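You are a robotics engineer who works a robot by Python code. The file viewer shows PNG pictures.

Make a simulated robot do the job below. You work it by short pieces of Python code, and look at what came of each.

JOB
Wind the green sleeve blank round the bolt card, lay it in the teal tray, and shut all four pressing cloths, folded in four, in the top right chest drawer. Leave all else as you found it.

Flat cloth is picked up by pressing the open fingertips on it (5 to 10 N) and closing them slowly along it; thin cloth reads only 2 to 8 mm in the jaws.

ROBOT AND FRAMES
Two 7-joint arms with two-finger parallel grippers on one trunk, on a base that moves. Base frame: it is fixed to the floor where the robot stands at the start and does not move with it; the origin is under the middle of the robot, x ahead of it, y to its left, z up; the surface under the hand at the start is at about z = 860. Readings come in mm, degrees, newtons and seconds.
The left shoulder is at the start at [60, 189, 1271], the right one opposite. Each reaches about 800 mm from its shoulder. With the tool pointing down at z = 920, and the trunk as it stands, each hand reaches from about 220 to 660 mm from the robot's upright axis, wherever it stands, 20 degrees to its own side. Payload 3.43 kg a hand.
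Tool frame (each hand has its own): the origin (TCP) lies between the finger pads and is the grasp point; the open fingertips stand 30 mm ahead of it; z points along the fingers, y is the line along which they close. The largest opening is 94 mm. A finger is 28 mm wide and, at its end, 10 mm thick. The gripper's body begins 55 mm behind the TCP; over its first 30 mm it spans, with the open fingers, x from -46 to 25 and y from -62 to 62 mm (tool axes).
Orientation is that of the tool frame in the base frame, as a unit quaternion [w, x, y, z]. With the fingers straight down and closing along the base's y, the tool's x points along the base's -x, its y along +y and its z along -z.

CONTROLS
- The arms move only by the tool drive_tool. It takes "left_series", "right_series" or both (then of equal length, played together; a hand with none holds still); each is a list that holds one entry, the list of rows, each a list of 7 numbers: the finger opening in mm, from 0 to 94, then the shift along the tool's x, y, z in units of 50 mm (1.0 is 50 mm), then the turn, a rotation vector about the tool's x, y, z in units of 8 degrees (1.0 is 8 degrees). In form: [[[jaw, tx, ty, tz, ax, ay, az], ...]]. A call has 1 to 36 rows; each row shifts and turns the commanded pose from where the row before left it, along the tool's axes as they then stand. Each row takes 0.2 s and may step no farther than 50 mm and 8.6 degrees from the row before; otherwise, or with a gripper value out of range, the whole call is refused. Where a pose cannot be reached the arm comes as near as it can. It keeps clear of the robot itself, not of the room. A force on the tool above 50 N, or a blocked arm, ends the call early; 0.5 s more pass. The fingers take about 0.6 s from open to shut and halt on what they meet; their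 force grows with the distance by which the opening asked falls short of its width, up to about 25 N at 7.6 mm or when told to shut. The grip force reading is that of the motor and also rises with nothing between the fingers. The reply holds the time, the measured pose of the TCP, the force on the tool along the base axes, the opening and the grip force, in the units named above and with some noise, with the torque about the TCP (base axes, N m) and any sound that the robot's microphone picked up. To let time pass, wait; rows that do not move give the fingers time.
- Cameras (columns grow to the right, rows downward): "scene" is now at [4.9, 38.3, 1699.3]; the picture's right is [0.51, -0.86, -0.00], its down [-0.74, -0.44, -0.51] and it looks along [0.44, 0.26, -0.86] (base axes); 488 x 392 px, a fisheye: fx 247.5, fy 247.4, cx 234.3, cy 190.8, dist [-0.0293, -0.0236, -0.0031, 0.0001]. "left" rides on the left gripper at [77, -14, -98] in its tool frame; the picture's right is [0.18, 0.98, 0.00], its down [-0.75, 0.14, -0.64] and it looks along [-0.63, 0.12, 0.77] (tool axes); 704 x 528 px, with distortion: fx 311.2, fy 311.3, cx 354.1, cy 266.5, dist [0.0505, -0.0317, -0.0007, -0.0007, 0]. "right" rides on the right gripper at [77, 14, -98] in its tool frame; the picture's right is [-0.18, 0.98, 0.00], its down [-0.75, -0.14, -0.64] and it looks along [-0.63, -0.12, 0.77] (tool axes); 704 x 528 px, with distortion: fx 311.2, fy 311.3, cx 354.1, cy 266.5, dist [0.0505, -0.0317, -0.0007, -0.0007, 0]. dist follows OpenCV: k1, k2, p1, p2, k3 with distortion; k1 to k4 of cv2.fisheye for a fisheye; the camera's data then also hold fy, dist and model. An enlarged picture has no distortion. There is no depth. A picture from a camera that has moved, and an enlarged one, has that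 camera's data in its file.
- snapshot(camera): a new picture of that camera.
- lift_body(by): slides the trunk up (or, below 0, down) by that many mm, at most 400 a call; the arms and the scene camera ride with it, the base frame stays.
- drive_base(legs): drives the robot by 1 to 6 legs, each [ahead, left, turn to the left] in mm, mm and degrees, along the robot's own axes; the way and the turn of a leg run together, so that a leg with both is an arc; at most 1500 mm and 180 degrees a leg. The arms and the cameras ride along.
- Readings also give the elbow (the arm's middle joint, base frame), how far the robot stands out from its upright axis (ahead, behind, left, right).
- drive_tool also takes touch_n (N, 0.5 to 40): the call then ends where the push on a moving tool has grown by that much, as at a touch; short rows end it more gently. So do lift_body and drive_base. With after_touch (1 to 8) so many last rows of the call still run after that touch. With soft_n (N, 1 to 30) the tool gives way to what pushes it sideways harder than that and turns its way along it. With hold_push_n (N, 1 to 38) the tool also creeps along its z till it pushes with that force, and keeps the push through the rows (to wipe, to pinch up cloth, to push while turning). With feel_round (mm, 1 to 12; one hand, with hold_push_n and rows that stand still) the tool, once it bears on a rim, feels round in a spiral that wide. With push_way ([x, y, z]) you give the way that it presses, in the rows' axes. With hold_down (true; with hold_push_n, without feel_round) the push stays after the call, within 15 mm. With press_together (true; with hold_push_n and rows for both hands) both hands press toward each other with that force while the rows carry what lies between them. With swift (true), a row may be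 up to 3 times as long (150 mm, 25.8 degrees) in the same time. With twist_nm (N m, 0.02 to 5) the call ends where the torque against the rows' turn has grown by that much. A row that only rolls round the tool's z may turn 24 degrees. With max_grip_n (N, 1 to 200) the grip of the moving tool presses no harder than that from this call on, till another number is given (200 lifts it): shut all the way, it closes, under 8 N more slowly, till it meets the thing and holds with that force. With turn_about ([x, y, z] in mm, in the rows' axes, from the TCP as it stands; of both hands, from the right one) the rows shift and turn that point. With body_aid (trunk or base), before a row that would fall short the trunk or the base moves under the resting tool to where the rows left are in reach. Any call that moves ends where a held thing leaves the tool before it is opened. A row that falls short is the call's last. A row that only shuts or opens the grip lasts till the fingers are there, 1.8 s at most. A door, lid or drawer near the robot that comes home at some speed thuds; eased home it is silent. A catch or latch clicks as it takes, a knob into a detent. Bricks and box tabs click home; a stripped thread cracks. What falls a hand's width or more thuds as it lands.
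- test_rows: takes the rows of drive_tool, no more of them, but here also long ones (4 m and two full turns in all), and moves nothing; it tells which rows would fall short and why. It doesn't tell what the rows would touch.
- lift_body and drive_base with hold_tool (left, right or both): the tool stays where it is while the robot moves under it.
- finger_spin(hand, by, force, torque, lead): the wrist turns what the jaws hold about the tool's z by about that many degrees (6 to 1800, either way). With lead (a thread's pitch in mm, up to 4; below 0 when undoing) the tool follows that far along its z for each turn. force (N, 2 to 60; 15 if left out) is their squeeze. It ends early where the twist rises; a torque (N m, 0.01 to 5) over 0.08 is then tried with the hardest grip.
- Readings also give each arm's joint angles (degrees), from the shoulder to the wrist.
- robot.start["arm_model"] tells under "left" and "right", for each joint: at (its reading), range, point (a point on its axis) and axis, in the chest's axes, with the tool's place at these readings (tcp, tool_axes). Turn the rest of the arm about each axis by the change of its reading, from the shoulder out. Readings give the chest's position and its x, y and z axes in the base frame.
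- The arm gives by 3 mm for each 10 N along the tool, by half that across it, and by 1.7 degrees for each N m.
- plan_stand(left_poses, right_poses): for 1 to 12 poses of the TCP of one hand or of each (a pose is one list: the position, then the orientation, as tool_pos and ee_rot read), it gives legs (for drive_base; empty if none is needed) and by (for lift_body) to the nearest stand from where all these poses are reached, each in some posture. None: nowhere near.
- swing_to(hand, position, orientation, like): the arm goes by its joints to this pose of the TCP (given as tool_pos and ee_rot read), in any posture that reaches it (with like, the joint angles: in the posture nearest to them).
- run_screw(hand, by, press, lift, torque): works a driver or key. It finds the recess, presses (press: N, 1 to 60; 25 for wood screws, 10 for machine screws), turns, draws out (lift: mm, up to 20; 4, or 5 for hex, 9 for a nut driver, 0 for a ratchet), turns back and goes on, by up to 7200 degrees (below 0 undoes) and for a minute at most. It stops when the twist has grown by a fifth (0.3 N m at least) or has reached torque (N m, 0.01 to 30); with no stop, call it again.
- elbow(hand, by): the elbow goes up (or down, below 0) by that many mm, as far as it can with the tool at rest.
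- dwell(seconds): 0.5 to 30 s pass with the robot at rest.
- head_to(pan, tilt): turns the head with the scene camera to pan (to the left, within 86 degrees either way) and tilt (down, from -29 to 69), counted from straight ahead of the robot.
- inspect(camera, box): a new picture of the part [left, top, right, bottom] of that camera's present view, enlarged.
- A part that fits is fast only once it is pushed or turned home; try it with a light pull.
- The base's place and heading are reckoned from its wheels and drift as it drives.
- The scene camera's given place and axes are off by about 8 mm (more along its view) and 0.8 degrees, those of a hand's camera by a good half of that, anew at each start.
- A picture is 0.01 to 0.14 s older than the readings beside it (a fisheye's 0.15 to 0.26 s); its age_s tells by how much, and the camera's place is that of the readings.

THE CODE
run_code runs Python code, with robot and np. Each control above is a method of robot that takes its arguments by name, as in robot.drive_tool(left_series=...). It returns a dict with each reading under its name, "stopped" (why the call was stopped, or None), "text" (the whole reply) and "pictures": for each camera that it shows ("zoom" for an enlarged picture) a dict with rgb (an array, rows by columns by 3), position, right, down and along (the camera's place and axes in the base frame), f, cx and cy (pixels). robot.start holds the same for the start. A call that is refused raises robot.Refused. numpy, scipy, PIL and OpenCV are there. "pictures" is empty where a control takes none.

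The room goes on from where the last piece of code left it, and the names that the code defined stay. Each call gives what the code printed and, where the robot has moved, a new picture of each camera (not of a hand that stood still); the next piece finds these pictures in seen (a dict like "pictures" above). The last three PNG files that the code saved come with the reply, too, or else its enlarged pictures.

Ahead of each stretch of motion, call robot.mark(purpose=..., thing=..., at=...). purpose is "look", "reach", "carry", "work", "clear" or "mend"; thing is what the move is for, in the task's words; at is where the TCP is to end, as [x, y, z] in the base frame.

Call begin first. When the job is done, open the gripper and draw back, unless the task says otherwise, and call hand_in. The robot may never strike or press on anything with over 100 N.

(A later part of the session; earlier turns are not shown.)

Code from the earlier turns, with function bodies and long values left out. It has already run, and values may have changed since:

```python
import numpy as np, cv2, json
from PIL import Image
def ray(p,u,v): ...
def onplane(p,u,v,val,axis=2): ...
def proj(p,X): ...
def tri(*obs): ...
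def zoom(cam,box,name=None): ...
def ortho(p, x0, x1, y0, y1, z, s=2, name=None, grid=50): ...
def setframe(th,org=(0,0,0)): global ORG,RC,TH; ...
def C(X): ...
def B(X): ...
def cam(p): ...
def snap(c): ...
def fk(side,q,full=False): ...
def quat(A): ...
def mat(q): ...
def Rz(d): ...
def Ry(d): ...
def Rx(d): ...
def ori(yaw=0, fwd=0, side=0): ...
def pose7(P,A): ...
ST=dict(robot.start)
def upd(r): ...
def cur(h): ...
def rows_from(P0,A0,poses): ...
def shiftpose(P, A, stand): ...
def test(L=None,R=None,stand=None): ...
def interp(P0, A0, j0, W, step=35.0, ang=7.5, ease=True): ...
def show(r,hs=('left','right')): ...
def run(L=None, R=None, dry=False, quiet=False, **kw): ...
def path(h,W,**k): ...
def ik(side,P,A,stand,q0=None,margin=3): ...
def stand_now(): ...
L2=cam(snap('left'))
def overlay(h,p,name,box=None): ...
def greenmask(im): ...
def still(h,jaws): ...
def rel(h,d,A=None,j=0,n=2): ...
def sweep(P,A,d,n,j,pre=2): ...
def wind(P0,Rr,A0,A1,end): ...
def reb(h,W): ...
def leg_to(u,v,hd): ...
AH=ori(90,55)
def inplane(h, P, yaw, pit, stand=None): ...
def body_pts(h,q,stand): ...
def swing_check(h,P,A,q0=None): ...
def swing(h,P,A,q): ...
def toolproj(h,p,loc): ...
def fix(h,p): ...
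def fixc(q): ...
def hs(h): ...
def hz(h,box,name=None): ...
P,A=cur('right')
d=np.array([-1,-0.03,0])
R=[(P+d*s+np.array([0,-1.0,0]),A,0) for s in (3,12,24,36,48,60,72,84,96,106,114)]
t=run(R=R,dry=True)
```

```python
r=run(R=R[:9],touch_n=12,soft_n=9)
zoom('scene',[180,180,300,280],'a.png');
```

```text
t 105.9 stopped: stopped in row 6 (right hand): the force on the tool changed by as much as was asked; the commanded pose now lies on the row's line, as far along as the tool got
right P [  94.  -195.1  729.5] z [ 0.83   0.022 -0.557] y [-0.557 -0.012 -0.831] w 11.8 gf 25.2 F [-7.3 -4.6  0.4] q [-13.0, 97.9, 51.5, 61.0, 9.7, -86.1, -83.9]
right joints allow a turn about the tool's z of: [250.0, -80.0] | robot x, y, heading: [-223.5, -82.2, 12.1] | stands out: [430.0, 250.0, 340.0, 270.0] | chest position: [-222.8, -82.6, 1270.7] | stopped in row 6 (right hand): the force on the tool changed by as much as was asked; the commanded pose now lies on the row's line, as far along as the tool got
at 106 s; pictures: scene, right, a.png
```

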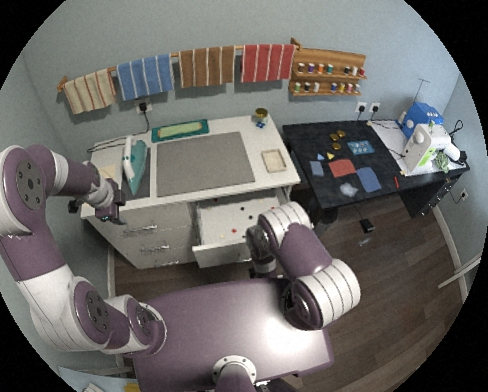

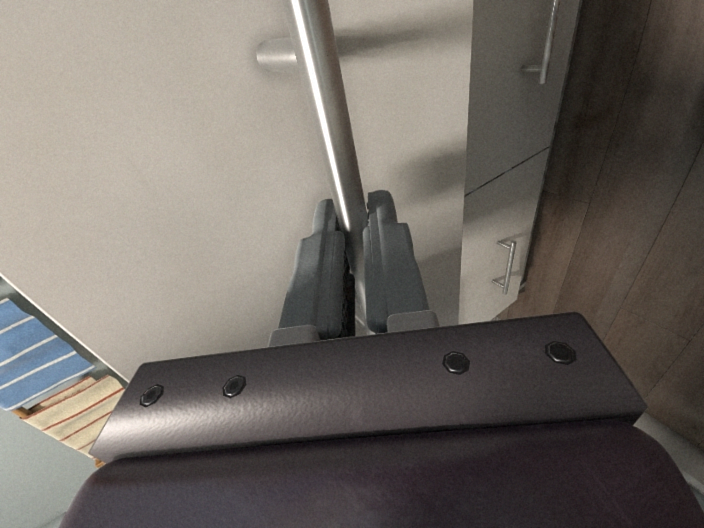

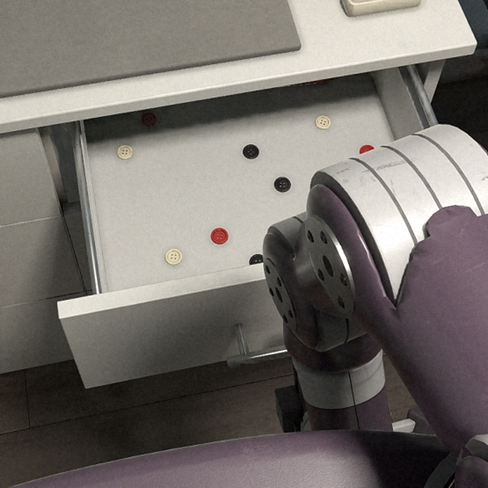

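```python
robot.mark(purpose='clear',thing='top right chest drawer',at=list(B([62,-195,775])))
P,A=cur('right')
R=path('right',[(P,A,34,1),(P-A[:,2]*22,A,34,2),(P+np.array([-26,0,42]),ori(90,45),36,3)])
t=run(R=R,dry=True)
if 'short' not in t: r=run(R=R)
print(stand_now())
for st in [(50,-105,0,1360),(70,-105,0,1360),(50,-105,0,1410),(70,-105,0,1300)]:
    for pit in (38,45):
        q,e,ea=ik('left',[752,-10,1320],ori(-90,pit),st,[-10,50,10,40,0,40,-90]);print(st,pit,'rail',q.round(),round(e,1),round(ea,1))
for st in [(50,-105,0,1360),(20,-130,0,1360),(20,-130,0,1300)]:
    for h,P,A in[('left',[555,-105,907],ori(-180)),('right',[415,-105,907],ori(0)),('left',[415,-10,907],ori(-90,5))]:
        q,e,ea=ik(h,P,A,st,[-20,60,20,70,0,20,-120 if h=='left' else 0]);print(st,h,P,q.round(),round(e,1),round(ea,1))
for st in [(20,-150,0,1360),(-50,-170,0,1360),(-50,-170,0,1300),(-100,-170,0,1300)]:
    for P,A in[([250,-122,1020],ori(-90)),([225,-122,760],ori(-90)),([330,-122,660],ori(-90,8))]:
        q,e,ea=ik('left',P,A,st,[-30,60,30,90,0,-10,-60]);print(st,P,q.round(),round(e,1),round(ea,1))
```

```text
6 rows: every row is in reach
t 108.8 stopped: None
right P [  70.1 -195.3  771.1] z [ 0.71   0.002 -0.704] y [-0.704  0.003 -0.71 ] w 36.8 gf 0.0 F [-1.8 -3.2  0.1] q [-15.0, 81.2, 57.5, 78.2, 10.7, -81.3, -80.7]
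right joints allow a turn about the tool's z of: [250.0, -90.0] | robot x, y, heading: [-223.1, -82.1, 12.2] | stands out: [430.0, 250.0, 340.0, 270.0] | chest position: [-221.1, -81.6, 1270.6]
(np.float64(-235.3), np.float64(-33.9), np.float64(0.2), 1270.6)
(50, -105, 0, 1360) 38 rail [-10.  41.  18.  49. -11.  35. -73.] 0.0 0.0
(50, -105, 0, 1360) 45 rail [-11.  34.  27.  52. -19.  24. -65.] 0.0 0.0
(70, -105, 0, 1360) 38 rail [-11.  35.  21.  55. -13.  31. -71.] 0.0 0.0
(70, -105, 0, 1360) 45 rail [-11.  28.  33.  55. -22.  21. -62.] 0.0 0.0
(50, -105, 0, 1410) 38 rail [-10.  43.  22.  50. -13.  28. -70.] 0.0 0.0
(50, -105, 0, 1410) 45 rail [-11.  35.  36.  47. -23.  19. -61.] 0.0 0.0
(70, -105, 0, 1300) 38 rail [-11.  35.  15.  52. -10.  40. -74.] 0.0 0.0
(70, -105, 0, 1300) 45 rail [-11.  28.  22.  57. -16.  29. -68.] 0.0 0.0
(50, -105, 0, 1360) left [555, -105, 907] [ -23.   85.   12.   51.    0.   32. -157.] 0.0 0.0
(50, -105, 0, 1360) right [415, -105, 907] [-32.  65.  31.  78.   0.   6.  32.] 0.0 0.0
(50, -105, 0, 1360) left [415, -10, 907] [-18.  56.  45.  81.  12.  -7. -84.] 0.0 0.0
(20, -130, 0, 1360) left [555, -105, 907] [ -19.   90.    8.   45.    0.   38. -161.] 0.0 0.0
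(20, -130, 0, 1360) right [415, -105, 907] [-33.  69.  26.  71.   0.  13.  32.] 0.0 0.0
(20, -130, 0, 1360) left [415, -10, 907] [-12.  58.  43.  78.  17.  -3. -95.] 0.0 0.0
(20, -130, 0, 1300) left [555, -105, 907] [ -19.   76.   12.   55.    0.   37. -161.] 0.0 0.0
(20, -130, 0, 1300) right [415, -105, 907] [-33.  58.  27.  80.   0.  15.  32.] 0.0 0.0
(20, -130, 0, 1300) left [415, -10, 907] [-12.  49.  37.  92.  21.  -3. -98.] 0.0 0.0
(20, -150, 0, 1360) [250, -122, 1020] [-43.  38.  35. 119.  -0. -13. -47.] 0.0 0.0
(20, -150, 0, 1360) [225, -122, 760] [-48.  93.  33.  72.  -0. -18. -42.] 0.0 0.0
(20, -150, 0, 1360) [330, -122, 660] [ -36.  133.   -7.   50.   56.   -6. -110.] 0.0 0.0
(-50, -170, 0, 1360) [250, -122, 1020] [-30.  41.  31. 112.  -1.  -4. -59.] 0.0 0.0
(-50, -170, 0, 1360) [225, -122, 760] [-33.  94.  28.  69.  -0. -11. -57.] 0.0 0.0
(-50, -170, 0, 1360) [330, -122, 660] [ -26.  136.  -12.   45.  105.   -4. -169.] 11.1 2.8
(-50, -170, 0, 1300) [250, -122, 1020] [-30.  30.  28. 120.   1.   3. -61.] 0.0 0.0
(-50, -170, 0, 1300) [225, -122, 760] [-33.  79.  33.  81.  -0. -14. -57.] 0.0 0.0
(-50, -170, 0, 1300) [330, -122, 660] [ -26.  118.   -5.   63.   46.   -5. -111.] 0.0 0.0
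(-100, -170, 0, 1300) [250, -122, 1020] [-26.  34.  25. 111.   0.  10. -65.] 0.0 0.0
(-100, -170, 0, 1300) [225, -122, 760] [-28.  81.  28.  76.  -1.  -6. -62.] 0.0 0.0
(-100, -170, 0, 1300) [330, -122, 660] [-22. 118.   6.  37. -15.  11. -53.] 0.0 0.0
at 109 s; pictures: scene, right
```

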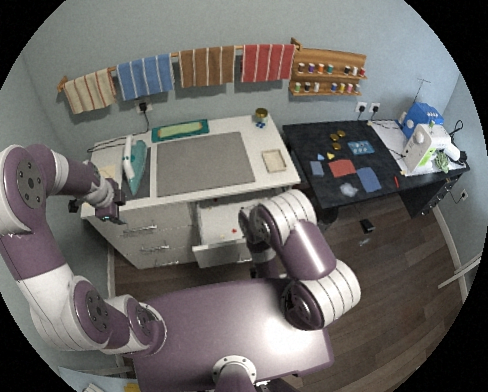

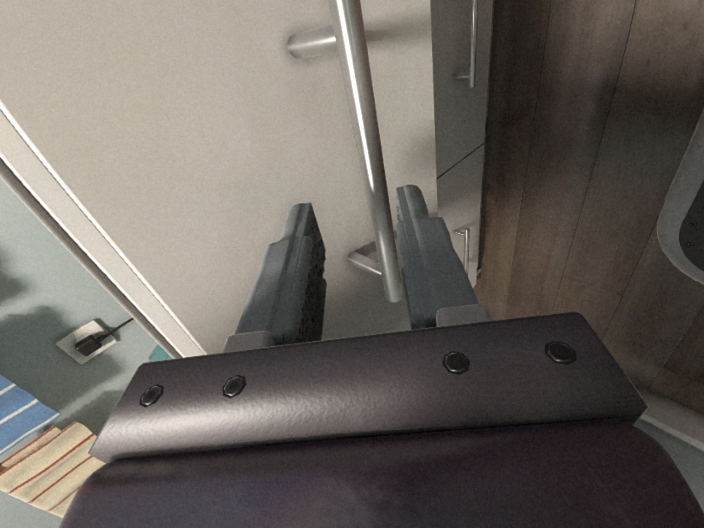

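```python
def ready(h,x=520,dy=95,z=1335,pit=35):
    u,v,hd,zc=stand_now();s=1 if h=='left' else -1
    return np.array([u,v,0])+Rz(hd)@np.array([x,s*dy,z]),Rz(hd)@ori(-90*s,pit)
P,A=ready('right')
q=swing_check('right',P,A,[-15,0,30,95,10,20,-70])
print('--')
q=swing_check('right',[150,-170,1000],ori(90,10),[-10,30,30,110,0,0,-80])
pl=hs('left');Image.fromarray(pl['rgb']).save('a.png')
zdr=cam(zoom('scene',[185,185,285,275],'b.png'))
```

```text
goal q [-15.  -1.  23.  87. -15.  37. -66.] 0.0 0.0
[  67. -196.  772.] max u 120.0 min z 719.0 v -296.0 -150.0
[ 167. -151.  806.] max u 221.0 min z 753.0 v -262.0 -105.0
[ 250. -112.  876.] max u 305.0 min z 823.0 v -231.0 -70.0
[308. -87. 975.] max u 363.0 min z 922.0 v -209.0 -49.0
[ 335.  -81. 1091.] max u 390.0 min z 1039.0 v -200.0 -44.0
[ 328.  -95. 1215.] max u 383.0 min z 1164.0 v -207.0 -54.0
[ 285. -127. 1335.] max u 339.0 min z 1285.0 v -227.0 -81.0
--
goal q [-10.  35.  18. 122.  19.  -5. -99.] 0.0 0.0
[  67. -196.  772.] max u 120.0 min z 719.0 v -296.0 -150.0
[ 108. -191.  788.] max u 162.0 min z 736.0 v -289.0 -141.0
[ 140. -188.  816.] max u 194.0 min z 766.0 v -283.0 -134.0
[ 160. -184.  854.] max u 215.0 min z 805.0 v -278.0 -129.0
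[ 169. -180.  899.] max u 222.0 min z 853.0 v -275.0 -127.0
[ 166. -176.  948.] max u 217.0 min z 906.0 v -272.0 -124.0
[ 150. -170. 1000.] max u 202.0 min z 963.0 v -270.0 -124.0
at 109 s; pictures: a.png, b.png
```

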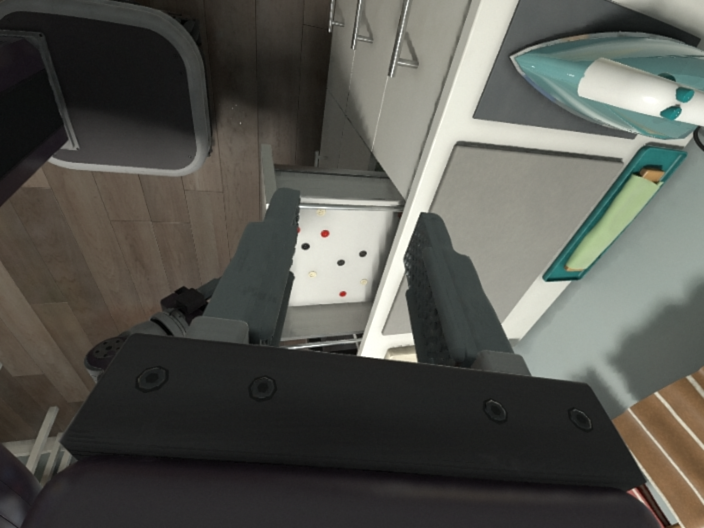

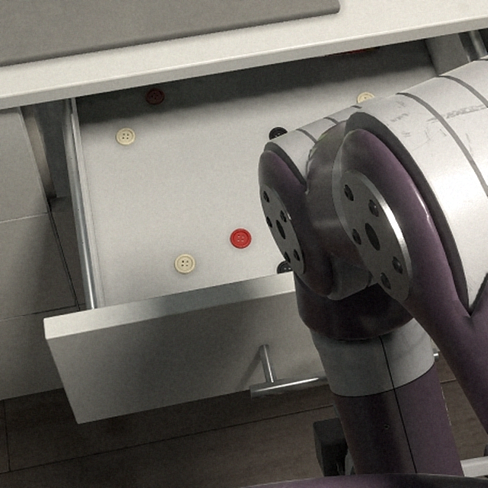

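```python
zdl=hz('left',[250,140,410,355],'a.png')
print('red button',tri((pl,325,233.5),(zdr,240,238)),'cream',tri((pl,321,211.5),(zdr,185,263)))
print('front top left corner',tri((pl,261,145),(zdr,45,337)))
zf_=tri((pl,325,233.5),(zdr,240,238))[0][2]
for nm,q in dict(red=(325,233.5),blk1=(305.5,246.5),blk2=(341,262.5),blk3=(362,254),crm=(312,274),red2=(343,293.5),crm2=(365,282),floor_right=(330,305)).items(): print(nm,onplane(pl,*q,zf_).round())
print('rails',tri((pl,340,206),(zdr,85,230)))
R=path('right',[([72,-198,920],ori(90,30),40,5)])
t=run(R=R,dry=True)
if 'short' not in t:
    robot.mark(purpose='reach',thing='brown pressing cloth',at=list(B([750,-200,1320])))
    r=run(R=R)
    P,A=ready('right');q=swing_check('right',P,A,[-15,0,30,95,10,20,-70])
```

```text
red button (array([ 274.8, -131.1,  667.4]), [0.8, 0.8]) cream (array([258.2, -73.3, 666.1]), [0.5, 0.5])
front top left corner (array([149.7,  73.2, 749.6]), [25.7, 25.7])
red [ 274. -131.  667.]
blk1 [ 232. -169.  667.]
blk2 [ 328. -221.  667.]
blk3 [ 379. -193.  667.]
crm [ 257. -258.  667.]
red2 [ 353. -336.  667.]
crm2 [ 410. -294.  667.]
floor_right [ 322. -381.  667.]
rails (array([256.9,  12. , 782.5]), [4.4, 4.4])
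5 rows: right hand would fall short: row 5 (row 5: the arm would meet the robot's body; short by 29.0 mm and 3.0 degrees; another posture of the arm reaches the last pose; with body_aid the robot looks for a place from which the rows are in reach)
at 109 s; pictures: scene, a.png
```

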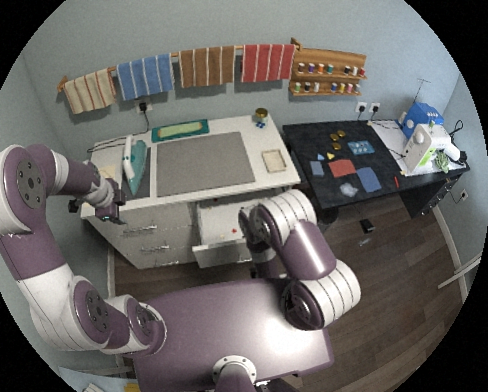

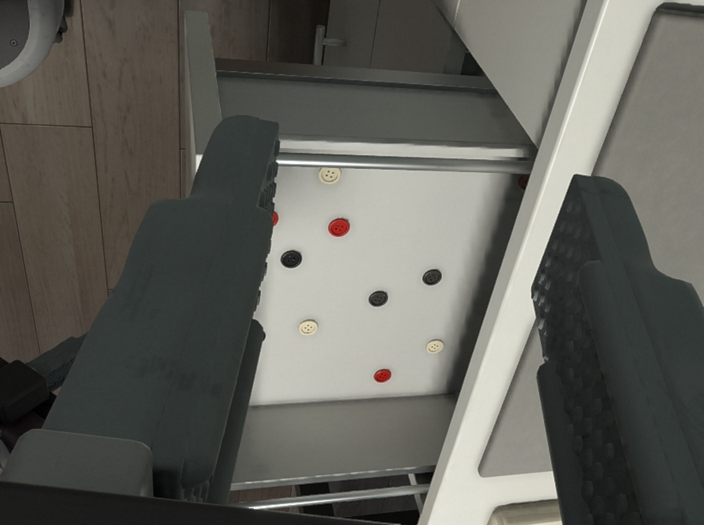

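```python
R=path('right',[([84,-200,860],ori(90,33),40,3),([125,-200,935],ori(90,28),44,3)])
t=run(R=R,dry=True)
if 'short' not in t:
    robot.mark(purpose='reach',thing='brown pressing cloth',at=list(B([750,-200,1320])))
    r=run(R=R)
    P,A=ready('right');q=swing_check('right',P,A,[-15,0,30,95,10,20,-70])
```

```text
6 rows: every row is in reach
t 110.5 stopped: None
right P [ 124.5 -198.9  935.2] z [ 0.465 -0.002 -0.885] y [-0.885 -0.004 -0.465] w 42.8 gf 0.1 F [-1.1 -2.2 -0.4] q [-6.5, 37.0, 45.5, 116.3, 4.6, -46.5, -87.4]
right joints allow a turn about the tool's z of: [260.0, -80.0] | robot x, y, heading: [-223.1, -82.1, 12.1] | stands out: [430.0, 250.0, 340.0, 270.0] | chest position: [-221.3, -81.5, 1270.6]
goal q [-15.  -1.  23.  87. -15.  37. -66.] 0.0 0.0
[ 121. -201.  936.] max u 175.0 min z 888.0 v -300.0 -154.0
[ 177. -176.  970.] max u 231.0 min z 922.0 v -282.0 -132.0
[ 226. -153. 1021.] max u 280.0 min z 972.0 v -264.0 -112.0
[ 263. -136. 1085.] max u 318.0 min z 1036.0 v -249.0 -95.0
[ 287. -125. 1162.] max u 342.0 min z 1112.0 v -237.0 -83.0
[ 295. -122. 1246.] max u 350.0 min z 1196.0 v -230.0 -78.0
[ 285. -128. 1335.] max u 339.0 min z 1285.0 v -228.0 -82.0
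at 110 s; pictures: scene, right
```

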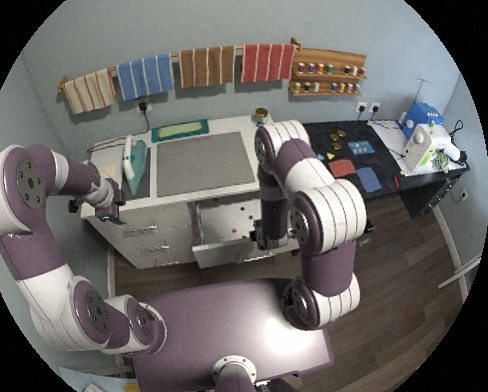

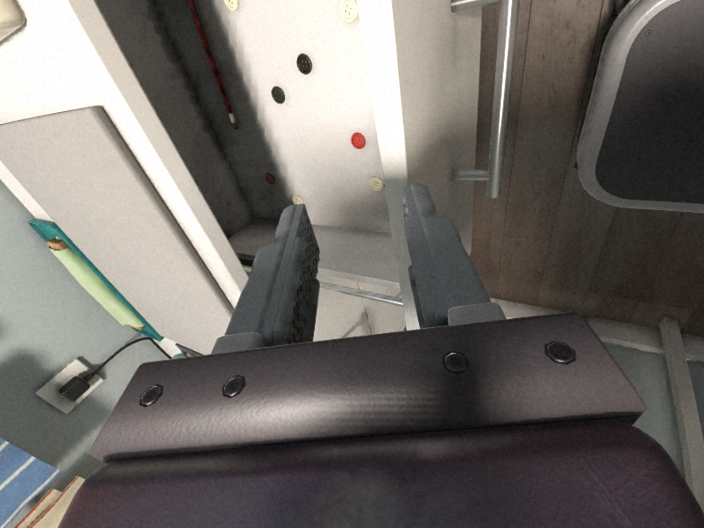

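```python
prd=hs('right')
o=onplane(prd,400,100,143,0);print('front top outer',o.round(),'inner',onplane(prd,371,100,o[2]).round(),'chest edge',onplane(prd,165,150,355,0).round(),onplane(prd,143,150,355,0).round())
print('pencil',onplane(prd,235,126,668).round(),onplane(prd,190,5,668).round())
P,A=ready('right')
r=swing('right',P,A,q)
P,A=ready('left')
L=path('left',[(P,A,44)],step=38)
t=run(L,dry=True)
if 'short' not in t:
    r=run(L)
    r=upd(robot.drive_base(legs=[leg_to(55,-105,0)]));show(r);print(stand_now())
    r=upd(robot.head_to(pan=0,tilt=42))
```

```text
front top outer [ 143. -228.  837.] inner [ 161. -229.  837.] chest edge [ 355. -206.  857.] [ 355. -213.  874.]
pencil [ 480. -166.  668.] [ 473. -306.  668.]
t 113.1 stopped: None
right P [ 284.7 -127.8 1334.4] z [ 0.572  0.003 -0.821] y [-0.821  0.003 -0.572] w 42.8 gf 0.1 F [-1.  -2.6  0.2] q [-15.2, 0.8, 18.3, 91.4, -14.7, 36.4, -65.2]
robot x, y, heading: [-223.1, -82.1, 12.2] | stands out: [560.0, 250.0, 340.0, 270.0] | chest position: [-221.2, -81.6, 1267.5]
7 rows: every row is in reach
t 115.7 stopped: None
left P [ 285.3   64.  1333. ] z [ 0.573  0.    -0.82 ] y [0.82  0.003 0.573] w 45.8 gf 0.1 F [0.4 0.1 0.2] q [-15.2, 4.8, 10.8, 96.2, -14.9, 35.1, -65.2]
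left joints allow a turn about the tool's z of: [100.0, -230.0] | robot x, y, heading: [-223.1, -82.1, 12.1] | stands out: [560.0, 250.0, 270.0, 270.0] | chest position: [-220.9, -81.9, 1267.5]
t 118.4 stopped: None
left P [ 581.7  -11.4 1333.6] z [ 0.574 -0.003 -0.819] y [ 0.819 -0.002  0.574] w 45.8 gf 0.0 F [ 0.3 -0.3  0.2] q [-15.2, 4.7, 10.7, 96.2, -14.9, 35.1, -65.3]
right P [ 580.1 -204.3 1334.6] z [ 0.571 -0.001 -0.821] y [-0.821  0.006 -0.571] w 42.8 gf 0.1 F [-1.6 -2.6 -0.3] q [-15.2, 0.6, 18.3, 91.5, -14.6, 36.4, -65.3]
robot x, y, heading: [86.3, -93.8, 11.9] | stands out: [560.0, 260.0, 270.0, 270.0] | chest position: [84.2, -91.2, 1267.6]
(np.float64(64.9), np.float64(-109.7), np.float64(-0.1), 1267.6)
at 120 s; pictures: scene, right, left
```

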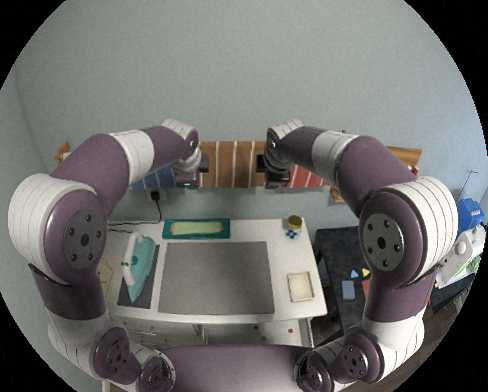

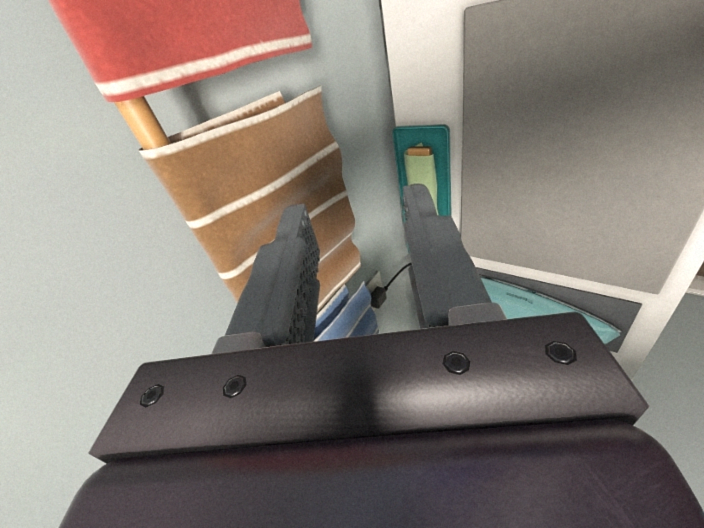

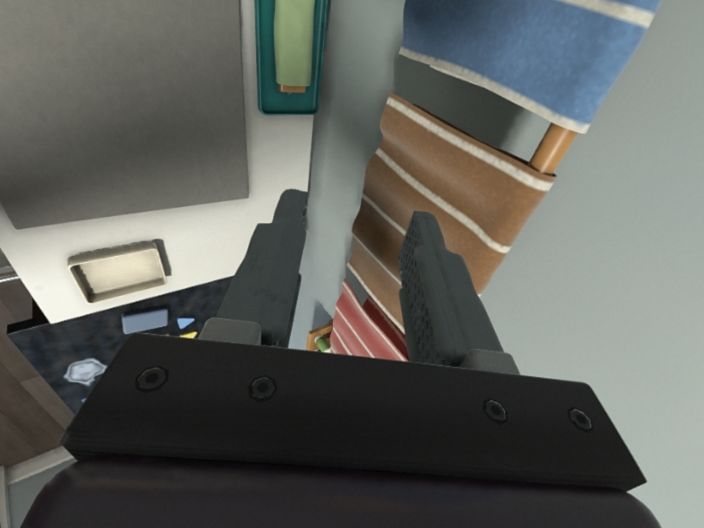

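```python
pl=hs('left');pr=hs('right')
zL=hz('left',[360,40,620,235],'a.png');zR=hz('right',[90,50,350,245],'b.png')
print('hem R',tri((pr,321.5,87),(pl,345,263)),'hem L',tri((pl,389,95),(pr,361,264)))
print('mat FR',onplane(pl,248,198,876).round(),onplane(pr,465,7,876).round(),'ref',onplane(L2,291,292,876).round())
print('mat NR',onplane(pl,16,227,876).round(),'ref',onplane(L2,95,57,876).round())
print('mat FL',onplane(pr,462,259,876).round(),'ref',onplane(L2,616,180,876).round())
```

```text
hem R (array([ 749.5, -221.3, 1141.4]), [2.9, 2.9]) hem L (array([ 747.8,    3.1, 1150.2]), [0.3, 0.3])
mat FR [ 703. -252.  876.] [ 708. -244.  876.] ref [ 704. -254.  876.]
mat NR [ 387. -249.  876.] ref [ 386. -253.  876.]
mat FL [698. 191. 876.] ref [706. 167. 876.]
at 120 s; pictures: a.png, b.png
```

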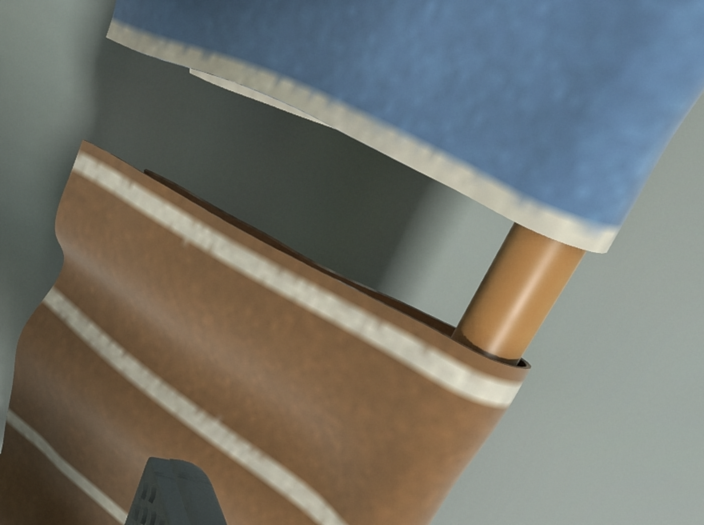

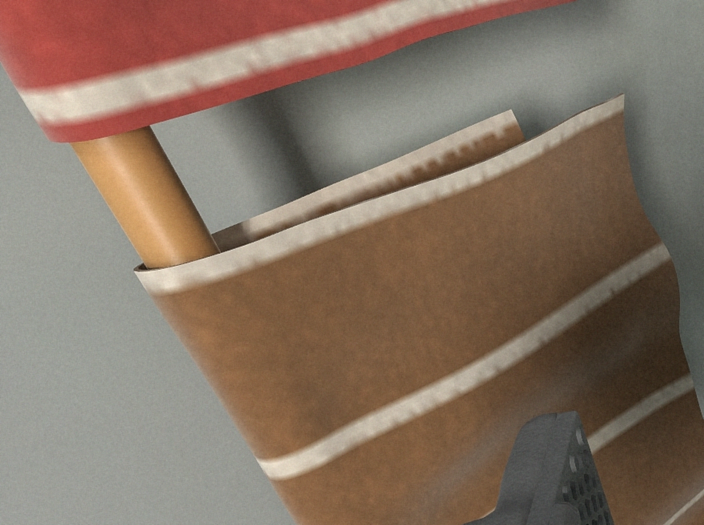

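```python
def railfit(p,pa,pb):
    # silhouette pixels on either side of the rail (a line along v): returns camera (u,z), centre direction, half angle
    o,da=ray(p,*pa);_,db=ray(p,*pb)
    aa_=np.arctan2(da[2],da[0]);ab=np.arctan2(db[2],db[0])
    return o[[0,2]],(aa_+ab)/2,abs(aa_-ab)/2
for nm,p,pa,pb in(('L',zL,(483,282),(553,302)),('R',zR,(108,202),(183,187))):
    o,a,h=railfit(p,pa,pb)
    d=(759-o[0])/np.cos(a);print(nm,o.round(1),np.degrees(a).round(2),'z at u=759',(o[1]+d*np.sin(a)).round(1),'dia',(2*d*np.sin(h)).round(1))
print('L front hem',onplane(zL,83,141,749,0).round(),'back',onplane(zL,147,169,768,0).round(),'crest',onplane(zL,531,366,759,0).round())
print('R front hem',onplane(zR,624,94,749,0).round(),'back',onplane(zR,512,109,768,0).round(),'crest',onplane(zR,134,270,759,0).round())
print('blue R front',onplane(zL,107,37,749,0).round(),'back',onplane(zL,190,72,768,0).round())
```

```text
L [ 513.8 1405.3] -21.01 z at u=759 1311.1 dia 16.9
R [ 513.4 1408.8] -21.4 z at u=759 1312.5 dia 16.6
L front hem [ 749.    5. 1150.] back [7.680e+02 1.000e+00 1.167e+03] crest [ 759.    0. 1324.]
R front hem [ 749. -223. 1146.] back [ 768. -229. 1183.] crest [ 759. -231. 1325.]
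blue R front [ 749.   37. 1150.] back [ 768.   33. 1174.]
at 120 s; pictures: none, as the robot has not moved
```

```python
PIT=38
zt=np.array([np.sin(np.radians(PIT)),0,-np.cos(np.radians(PIT))]) # along the fingers
ft=np.array([-np.cos(np.radians(PIT)),0,-np.sin(np.radians(PIT))]) # toward the front finger
AL=ori(-90,PIT);AR=ori(90,PIT)
fitL=[railfit(zL,(483,282),(553,302))];fitR=[railfit(zR,(108,202),(183,187))]
L=path('left',[(np.array([759,-20,1311.5])-zt*62,AL,46)],step=30);R=path('right',[(np.array([759,-205,1312])-zt*62,AR,46)],step=30)
t=run(L,R,dry=True)
if 'short' not in t:
    r=run(L,R)
    zL2=hz('left',[230,20,500,260],'a.png');zR2=hz('right',[210,20,480,260],'b.png')
```

```text
5 rows: every row is in reach
t 121.8 stopped: None
left P [ 722.2  -19.5 1360.5] z [ 0.612  0.001 -0.791] y [ 0.791 -0.002  0.612] w 45.8 gf 0.0 F [0.5 0.1 0.2] q [-12.1, 34.8, 0.4, 58.9, -9.9, 49.0, -74.0]
right P [ 722.9 -204.8 1361. ] z [ 0.616  0.001 -0.788] y [-0.788  0.006 -0.616] w 45.8 gf 0.1 F [-1.3 -2.6  0.3] q [-11.0, 31.9, 6.0, 55.8, -8.9, 49.0, -75.2]
left joints allow a turn about the tool's z of: [90.0, -240.0] | right joints allow a turn about the tool's z of: [250.0, -90.0] | robot x, y, heading: [86.2, -93.8, 11.9] | stands out: [710.0, 260.0, 270.0, 270.0] | chest position: [84.7, -90.9, 1267.6]
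at 122 s; pictures: scene, right, left, a.png, b.png
```

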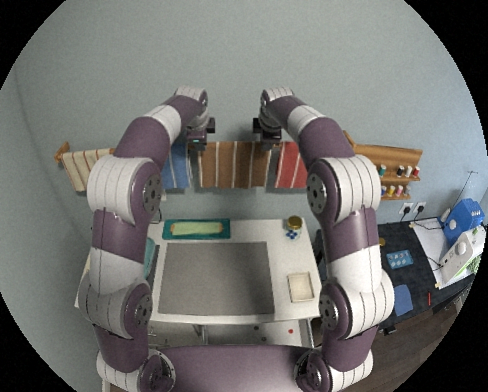

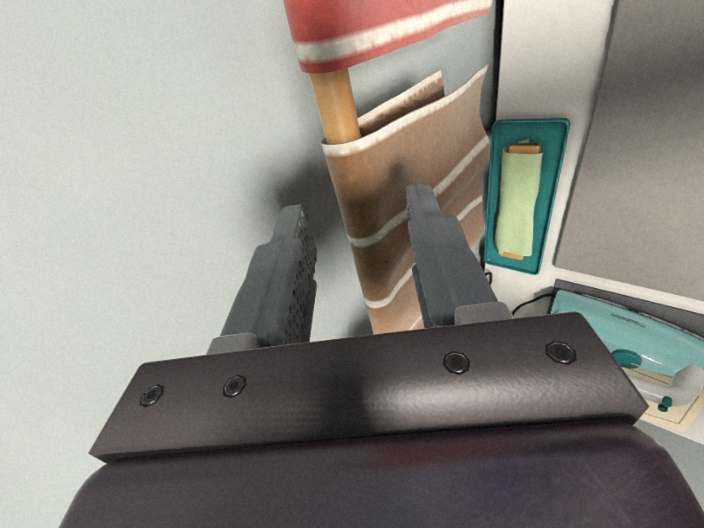

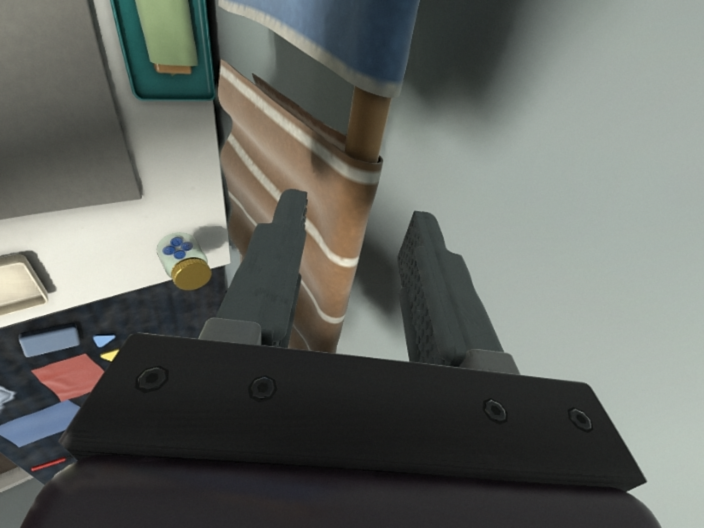

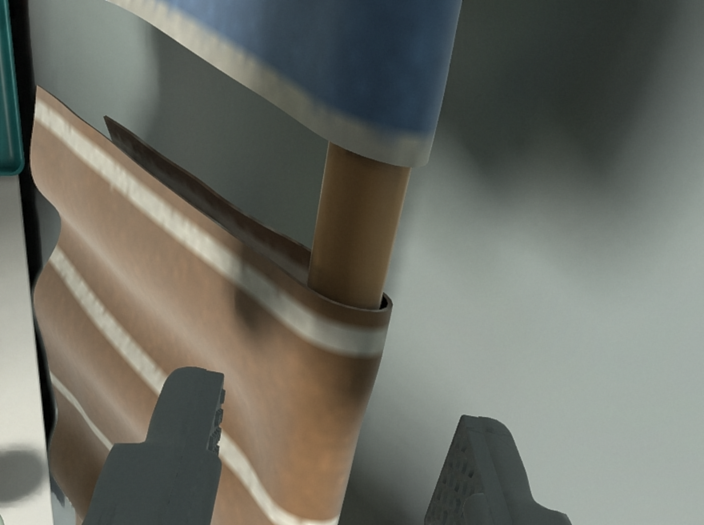

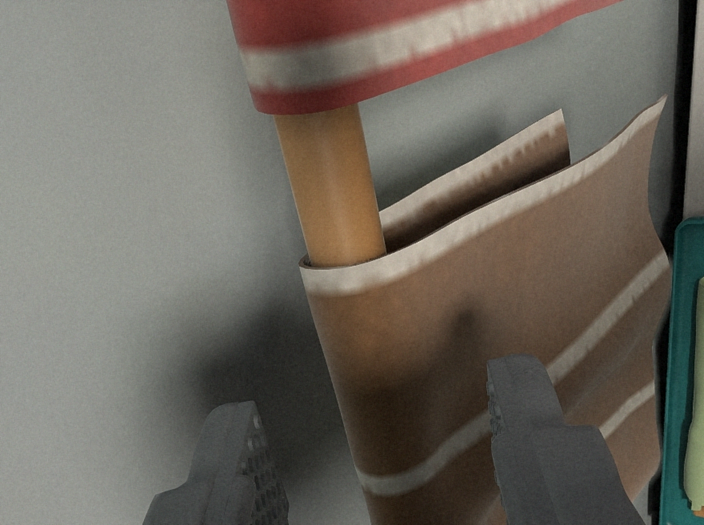

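```python
def railtri(f1,f2):
    (o1,a1,h1),(o2,a2,h2)=f1,f2
    d1=np.array([np.cos(a1),np.sin(a1)]);d2=np.array([np.cos(a2),np.sin(a2)])
    s=np.linalg.solve(np.array([d1,-d2]).T,o2-o1);c=o1+d1*s[0]
    return c.round(1),(2*s[0]*np.sin(h1)).round(1),(2*s[1]*np.sin(h2)).round(1)
fL2=railfit(zL2,(319,200),(400,215));fR2=railfit(zR2,(290,185),(372,172))
print('L',railtri(fitL[0],fL2),'R',railtri(fitR[0],fR2))
print('L front',tri((zL,83,141),(zL2,38,86)),'back',tri((zL,147,169),(zL2,105,116)))
print('R front',tri((zR,624,94),(zR2,666,95)),'back',tri((zR,512,109),(zR2,561,108)))
print('edge L',onplane(zL2,345,308,1320).round(1),'edge R',onplane(zR2,345,265,1320).round(1))
```

```text
L (array([ 760.1, 1310.7]), np.float64(17.0), np.float64(17.7)) R (array([ 767.4, 1309.2]), np.float64(17.2), np.float64(18.1))
L front (array([ 752. ,    4.8, 1146.8]), [0.6, 0.6]) back (array([ 766.9,    1.5, 1167.6]), [0.4, 0.4])
R front (array([ 758.2, -220.9, 1135.7]), [0.0, 0.0]) back (array([ 782.2, -226.3, 1170.4]), [0.0, 0.0])
edge L [7.531e+02 2.000e-01 1.320e+03] edge R [ 758.5 -229.8 1320. ]
at 122 s; pictures: none, as the robot has not moved
```

```python
cL=np.array([760.1,-20,1310.7]);cR=np.array([765,-207,1311.5])
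def at(c,d,off=0): return c-zt*(30-d)+ft*off
sL,sR=5,9
L=path('left',[(at(cL,-8,0),AL,46,2),(at(cL,7+sL,0),AL,46,2)]);R=path('right',[(at(cR,-8,0),AR,46,2),(at(cR,7+sR,0),AR,46,2)])
t=run(L,R,dry=True)
if 'short' not in t:
    r=run(L,R)
    F0={h:np.array(ST[h+'_force'])@RC for h in('left','right')}
    zL3=hz('left',[250,90,480,290],'a.png');zR3=hz('right',[240,90,470,290],'b.png')
```

```text
4 rows: every row is in reach
t 123.8 stopped: None
left P [ 747.4  -19.7 1326.1] z [ 0.62  -0.    -0.785] y [ 0.785 -0.002  0.62 ] w 45.8 gf 0.1 F [0.4 0.  0.2] q [-11.5, 40.3, 1.0, 55.3, -10.0, 45.9, -74.0]
right P [ 754.5 -206.3 1323.9] z [ 0.615 -0.003 -0.788] y [-0.788 -0.009 -0.615] w 45.8 gf 0.2 F [-1.1 -2.5  0.3] q [-10.2, 40.1, 5.2, 49.7, -8.5, 47.6, -76.7]
left joints allow a turn about the tool's z of: [90.0, -240.0] | right joints allow a turn about the tool's z of: [250.0, -90.0] | robot x, y, heading: [86.2, -93.8, 11.9] | stands out: [740.0, 260.0, 270.0, 270.0] | chest position: [84.6, -91.0, 1267.7]
at 124 s; pictures: scene, right, left, a.png, b.png
```

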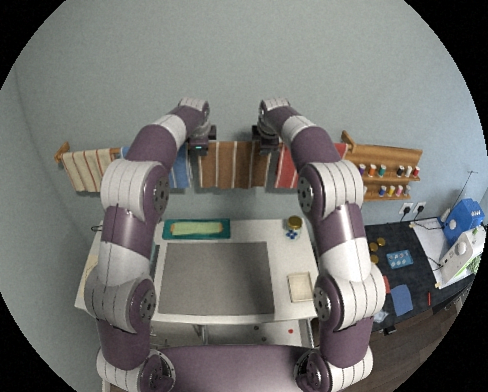

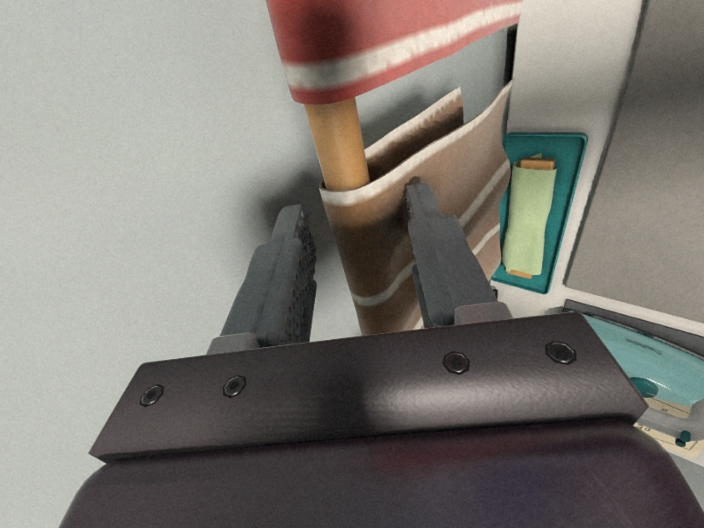

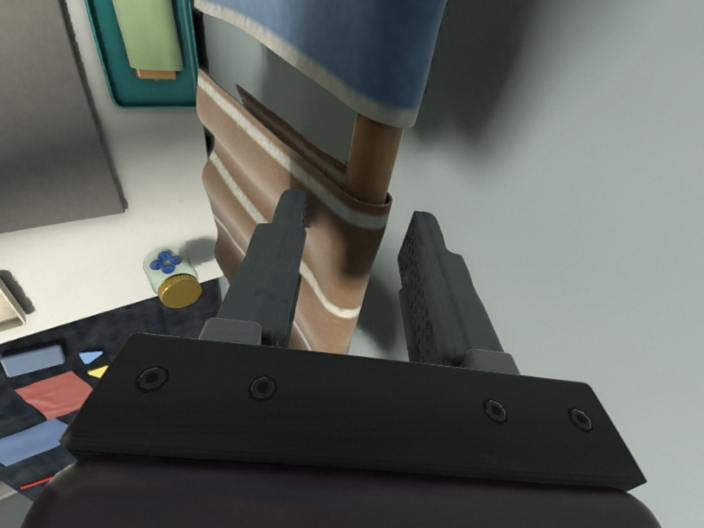

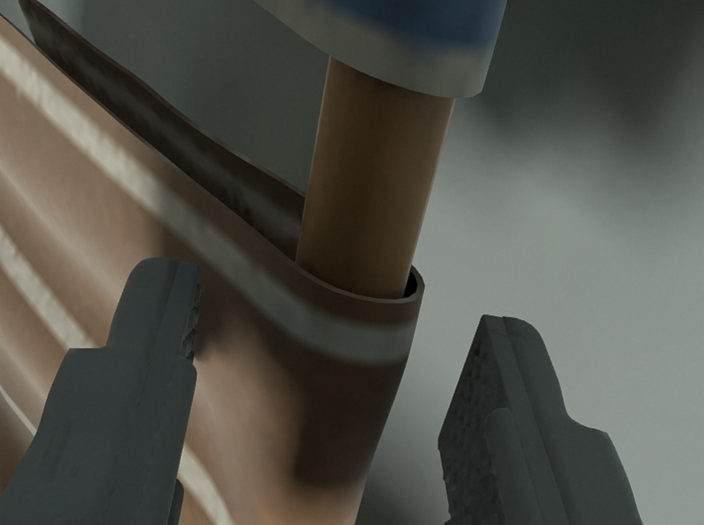

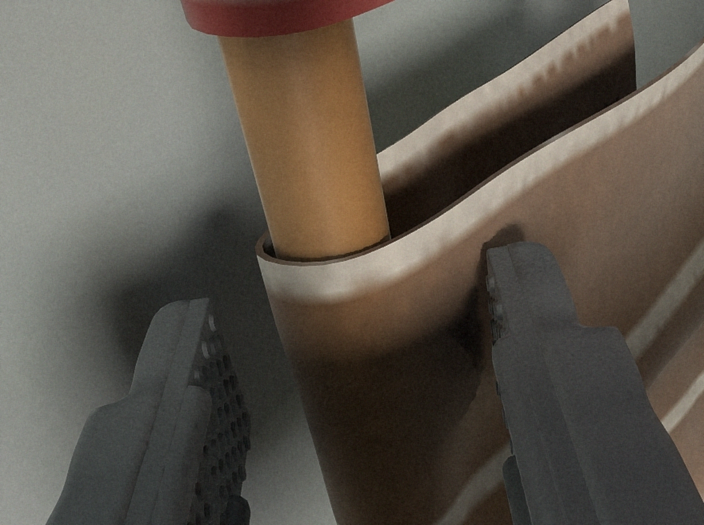

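```python
def railin(h,f,dia=17.5):
    o,a,hh=f;d=dia/2/np.sin(hh);c=o+d*np.array([np.cos(a),np.sin(a)]);P,A=cur(h)
    X=np.array([c[0],P[1],c[1]]);return X.round(1),'depth from tips',round(30-(X-P)@zt,1),'toward front',round((X-P)@ft,1)
fL3=railfit(zL3,(313,160),(435,182));fR3=railfit(zR3,(246,150),(373,130))
print(railin('left',fL3));print(railin('right',fR3))
print(railtri(fitL[0],fL3),railtri(fitR[0],fR3))
```

```text
(array([ 759. ,  -19.7, 1312. ]), 'depth from tips', np.float64(11.8), 'toward front', np.float64(-0.4))
(array([ 764.8, -206.3, 1312.1]), 'depth from tips', np.float64(14.3), 'toward front', np.float64(-0.8))
(array([ 760.5, 1310.5]), np.float64(17.0), np.float64(17.8)) (array([ 767.6, 1309.2]), np.float64(17.2), np.float64(18.1))
at 124 s; pictures: none, as the robot has not moved
```

```python
cL=np.array([759.8,-20,1311.4]);cR=np.array([765.5,-206.5,1311.3])
L=[(at(cL,7+sL,-3),AL,34),(at(cL,7+sL,-3),AL,0)];R=[(at(cR,7+sR,-3),AR,34),(at(cR,7+sR,-3),AR,0)]
r=run(L,R,max_grip_n=4)
L=[(at(cL,7+sL*(1-i/3),-3),AL,0) for i in(1,2,3)];R=[(at(cR,7+sR*(1-i/3),-3),AR,0) for i in(1,2,3)]
r=run(L,R)
hz('left',[200,40,480,290],'a.png');hz('right',[260,40,540,290],'b.png');
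```

```text
t 129.1 stopped: None
left P [ 748.9  -20.7 1325.9] z [ 0.613 -0.004 -0.79 ] y [0.79  0.005 0.613] w 21.5 gf 3.3 F [-4.7 -0.   0.2] q [-11.4, 41.7, 0.3, 53.6, -9.3, 47.4, -74.3]
right P [ 758.1 -206.3 1321.7] z [ 0.609  0.001 -0.793] y [-0.793  0.    -0.609] w 23.2 gf 3.3 F [-6.9 -3.  -4.1] q [-10.0, 42.3, 4.2, 47.5, -7.9, 49.2, -76.9]
left joints allow a turn about the tool's z of: [90.0, -240.0] | right joints allow a turn about the tool's z of: [250.0, -90.0] | robot x, y, heading: [86.2, -93.8, 11.9] | stands out: [730.0, 260.0, 270.0, 270.0] | chest position: [83.4, -91.5, 1267.7]
t 130.5 stopped: None
left P [ 747.4  -20.3 1329.3] z [ 0.608  0.003 -0.794] y [0.794 0.002 0.608] w 22.2 gf 5.7 F [-6.8 -0.5 -7.6] q [-11.5, 41.9, -0.1, 52.9, -9.5, 48.8, -74.3]
right P [ 752.4 -207.1 1329.6] z [ 0.61  -0.001 -0.793] y [-0.793 -0.    -0.61 ] w 24.0 gf 5.1 F [-7.9 -3.2 -7.9] q [-10.1, 40.6, 4.5, 48.7, -8.1, 49.3, -76.8]
left joints allow a turn about the tool's z of: [90.0, -240.0] | right joints allow a turn about the tool's z of: [250.0, -90.0] | robot x, y, heading: [86.2, -93.8, 11.9] | stands out: [730.0, 260.0, 270.0, 270.0] | chest position: [83.4, -91.8, 1267.7]
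at 132 s; pictures: scene, right, left, a.png, b.png
```

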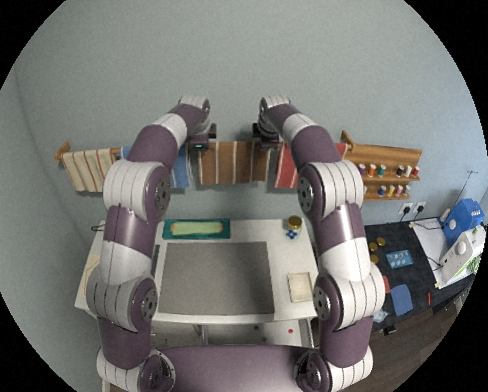

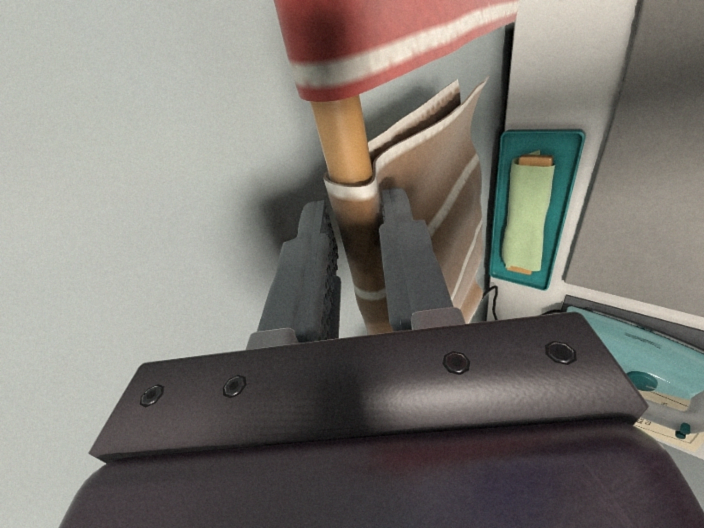

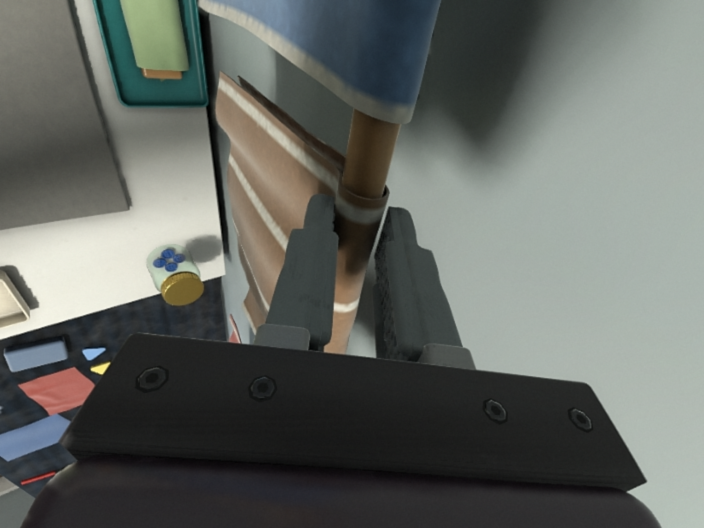

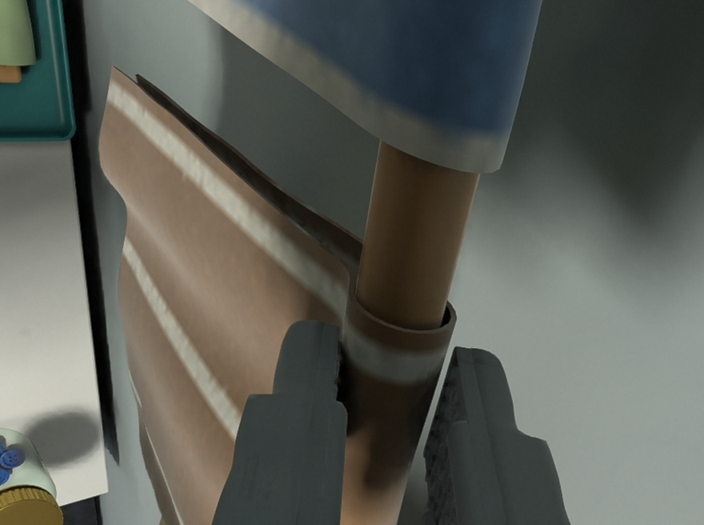

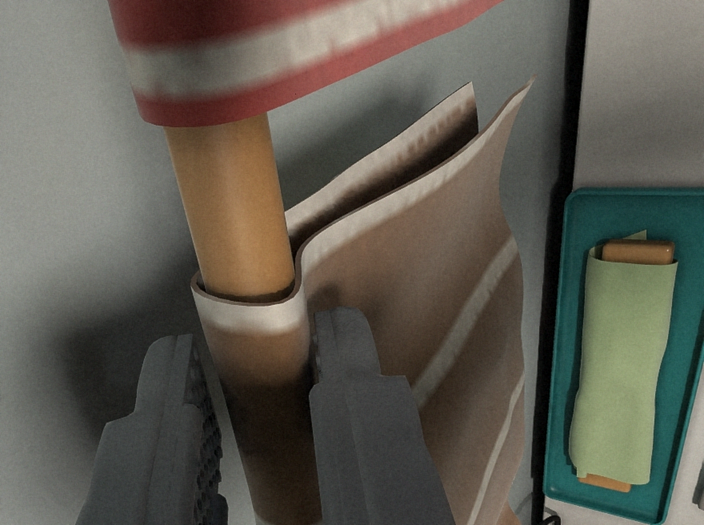

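```python
robot.mark(purpose='work',thing='pinch the brown pressing cloth off the rail at its fold',at=list(B(at(cR,-25))))
L=[(at(cL,7,0),AL,0)]*2;R=[(at(cR,7,0),AR,0)]*2
r=run(L,R,max_grip_n=11)
ds=[4,1,-2,-4,-6,-8,-10,-12,-14,-17,-21]
r=run([(at(cL,d),AL,0) for d in ds],[(at(cR,d),AR,0) for d in ds])
hz('left',[200,40,480,290],'a.png');hz('right',[260,40,540,290],'b.png');
```

```text
t 133.7 stopped: None
left P [ 745.8  -19.8 1329.3] z [ 0.615 -0.002 -0.788] y [0.788 0.004 0.615] w 20.2 gf 9.8 F [-9.2 -0.7 -2.3] q [-11.4, 40.8, 0.5, 54.4, -9.5, 47.2, -74.2]
right P [ 751.1 -207.2 1328.7] z [ 0.618  0.    -0.786] y [-0.786 -0.002 -0.618] w 21.0 gf 9.4 F [-9.4 -3.6 -1.3] q [-10.1, 39.7, 5.1, 49.8, -8.3, 48.0, -76.6]
left joints allow a turn about the tool's z of: [90.0, -240.0] | right joints allow a turn about the tool's z of: [250.0, -90.0] | robot x, y, heading: [86.2, -93.8, 11.9] | stands out: [720.0, 260.0, 260.0, 270.0] | chest position: [83.1, -91.9, 1267.6]
t 135.5 stopped: stopped in row 5 (left hand): the held thing left the tool; the commanded pose is now the measured one
left P [ 741.9  -19.2 1341.5] z [ 0.627  0.001 -0.779] y [ 0.779 -0.004  0.627] w 1.0 gf 0.0 F [ 0.4  0.1 -0.1] q [-11.7, 38.5, 0.7, 56.1, -10.1, 46.8, -74.2]
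right P [ 747.7 -205.7 1341.9] z [ 0.625  0.004 -0.781] y [-0.781  0.005 -0.625] w 4.8 gf 0.2 F [-1.6 -3.  -0.3] q [-10.3, 37.9, 5.0, 50.7, -8.2, 48.3, -76.2]
left joints allow a turn about the tool's z of: [90.0, -240.0] | right joints allow a turn about the tool's z of: [250.0, -90.0] | robot x, y, heading: [86.4, -93.7, 11.9] | stands out: [720.0, 260.0, 270.0, 270.0] | chest position: [85.0, -91.0, 1267.6] | stopped in row 5 (left hand): the held thing left the tool; the commanded pose is now the measured one
at 137 s; pictures: scene, right, left, a.png, b.png
```

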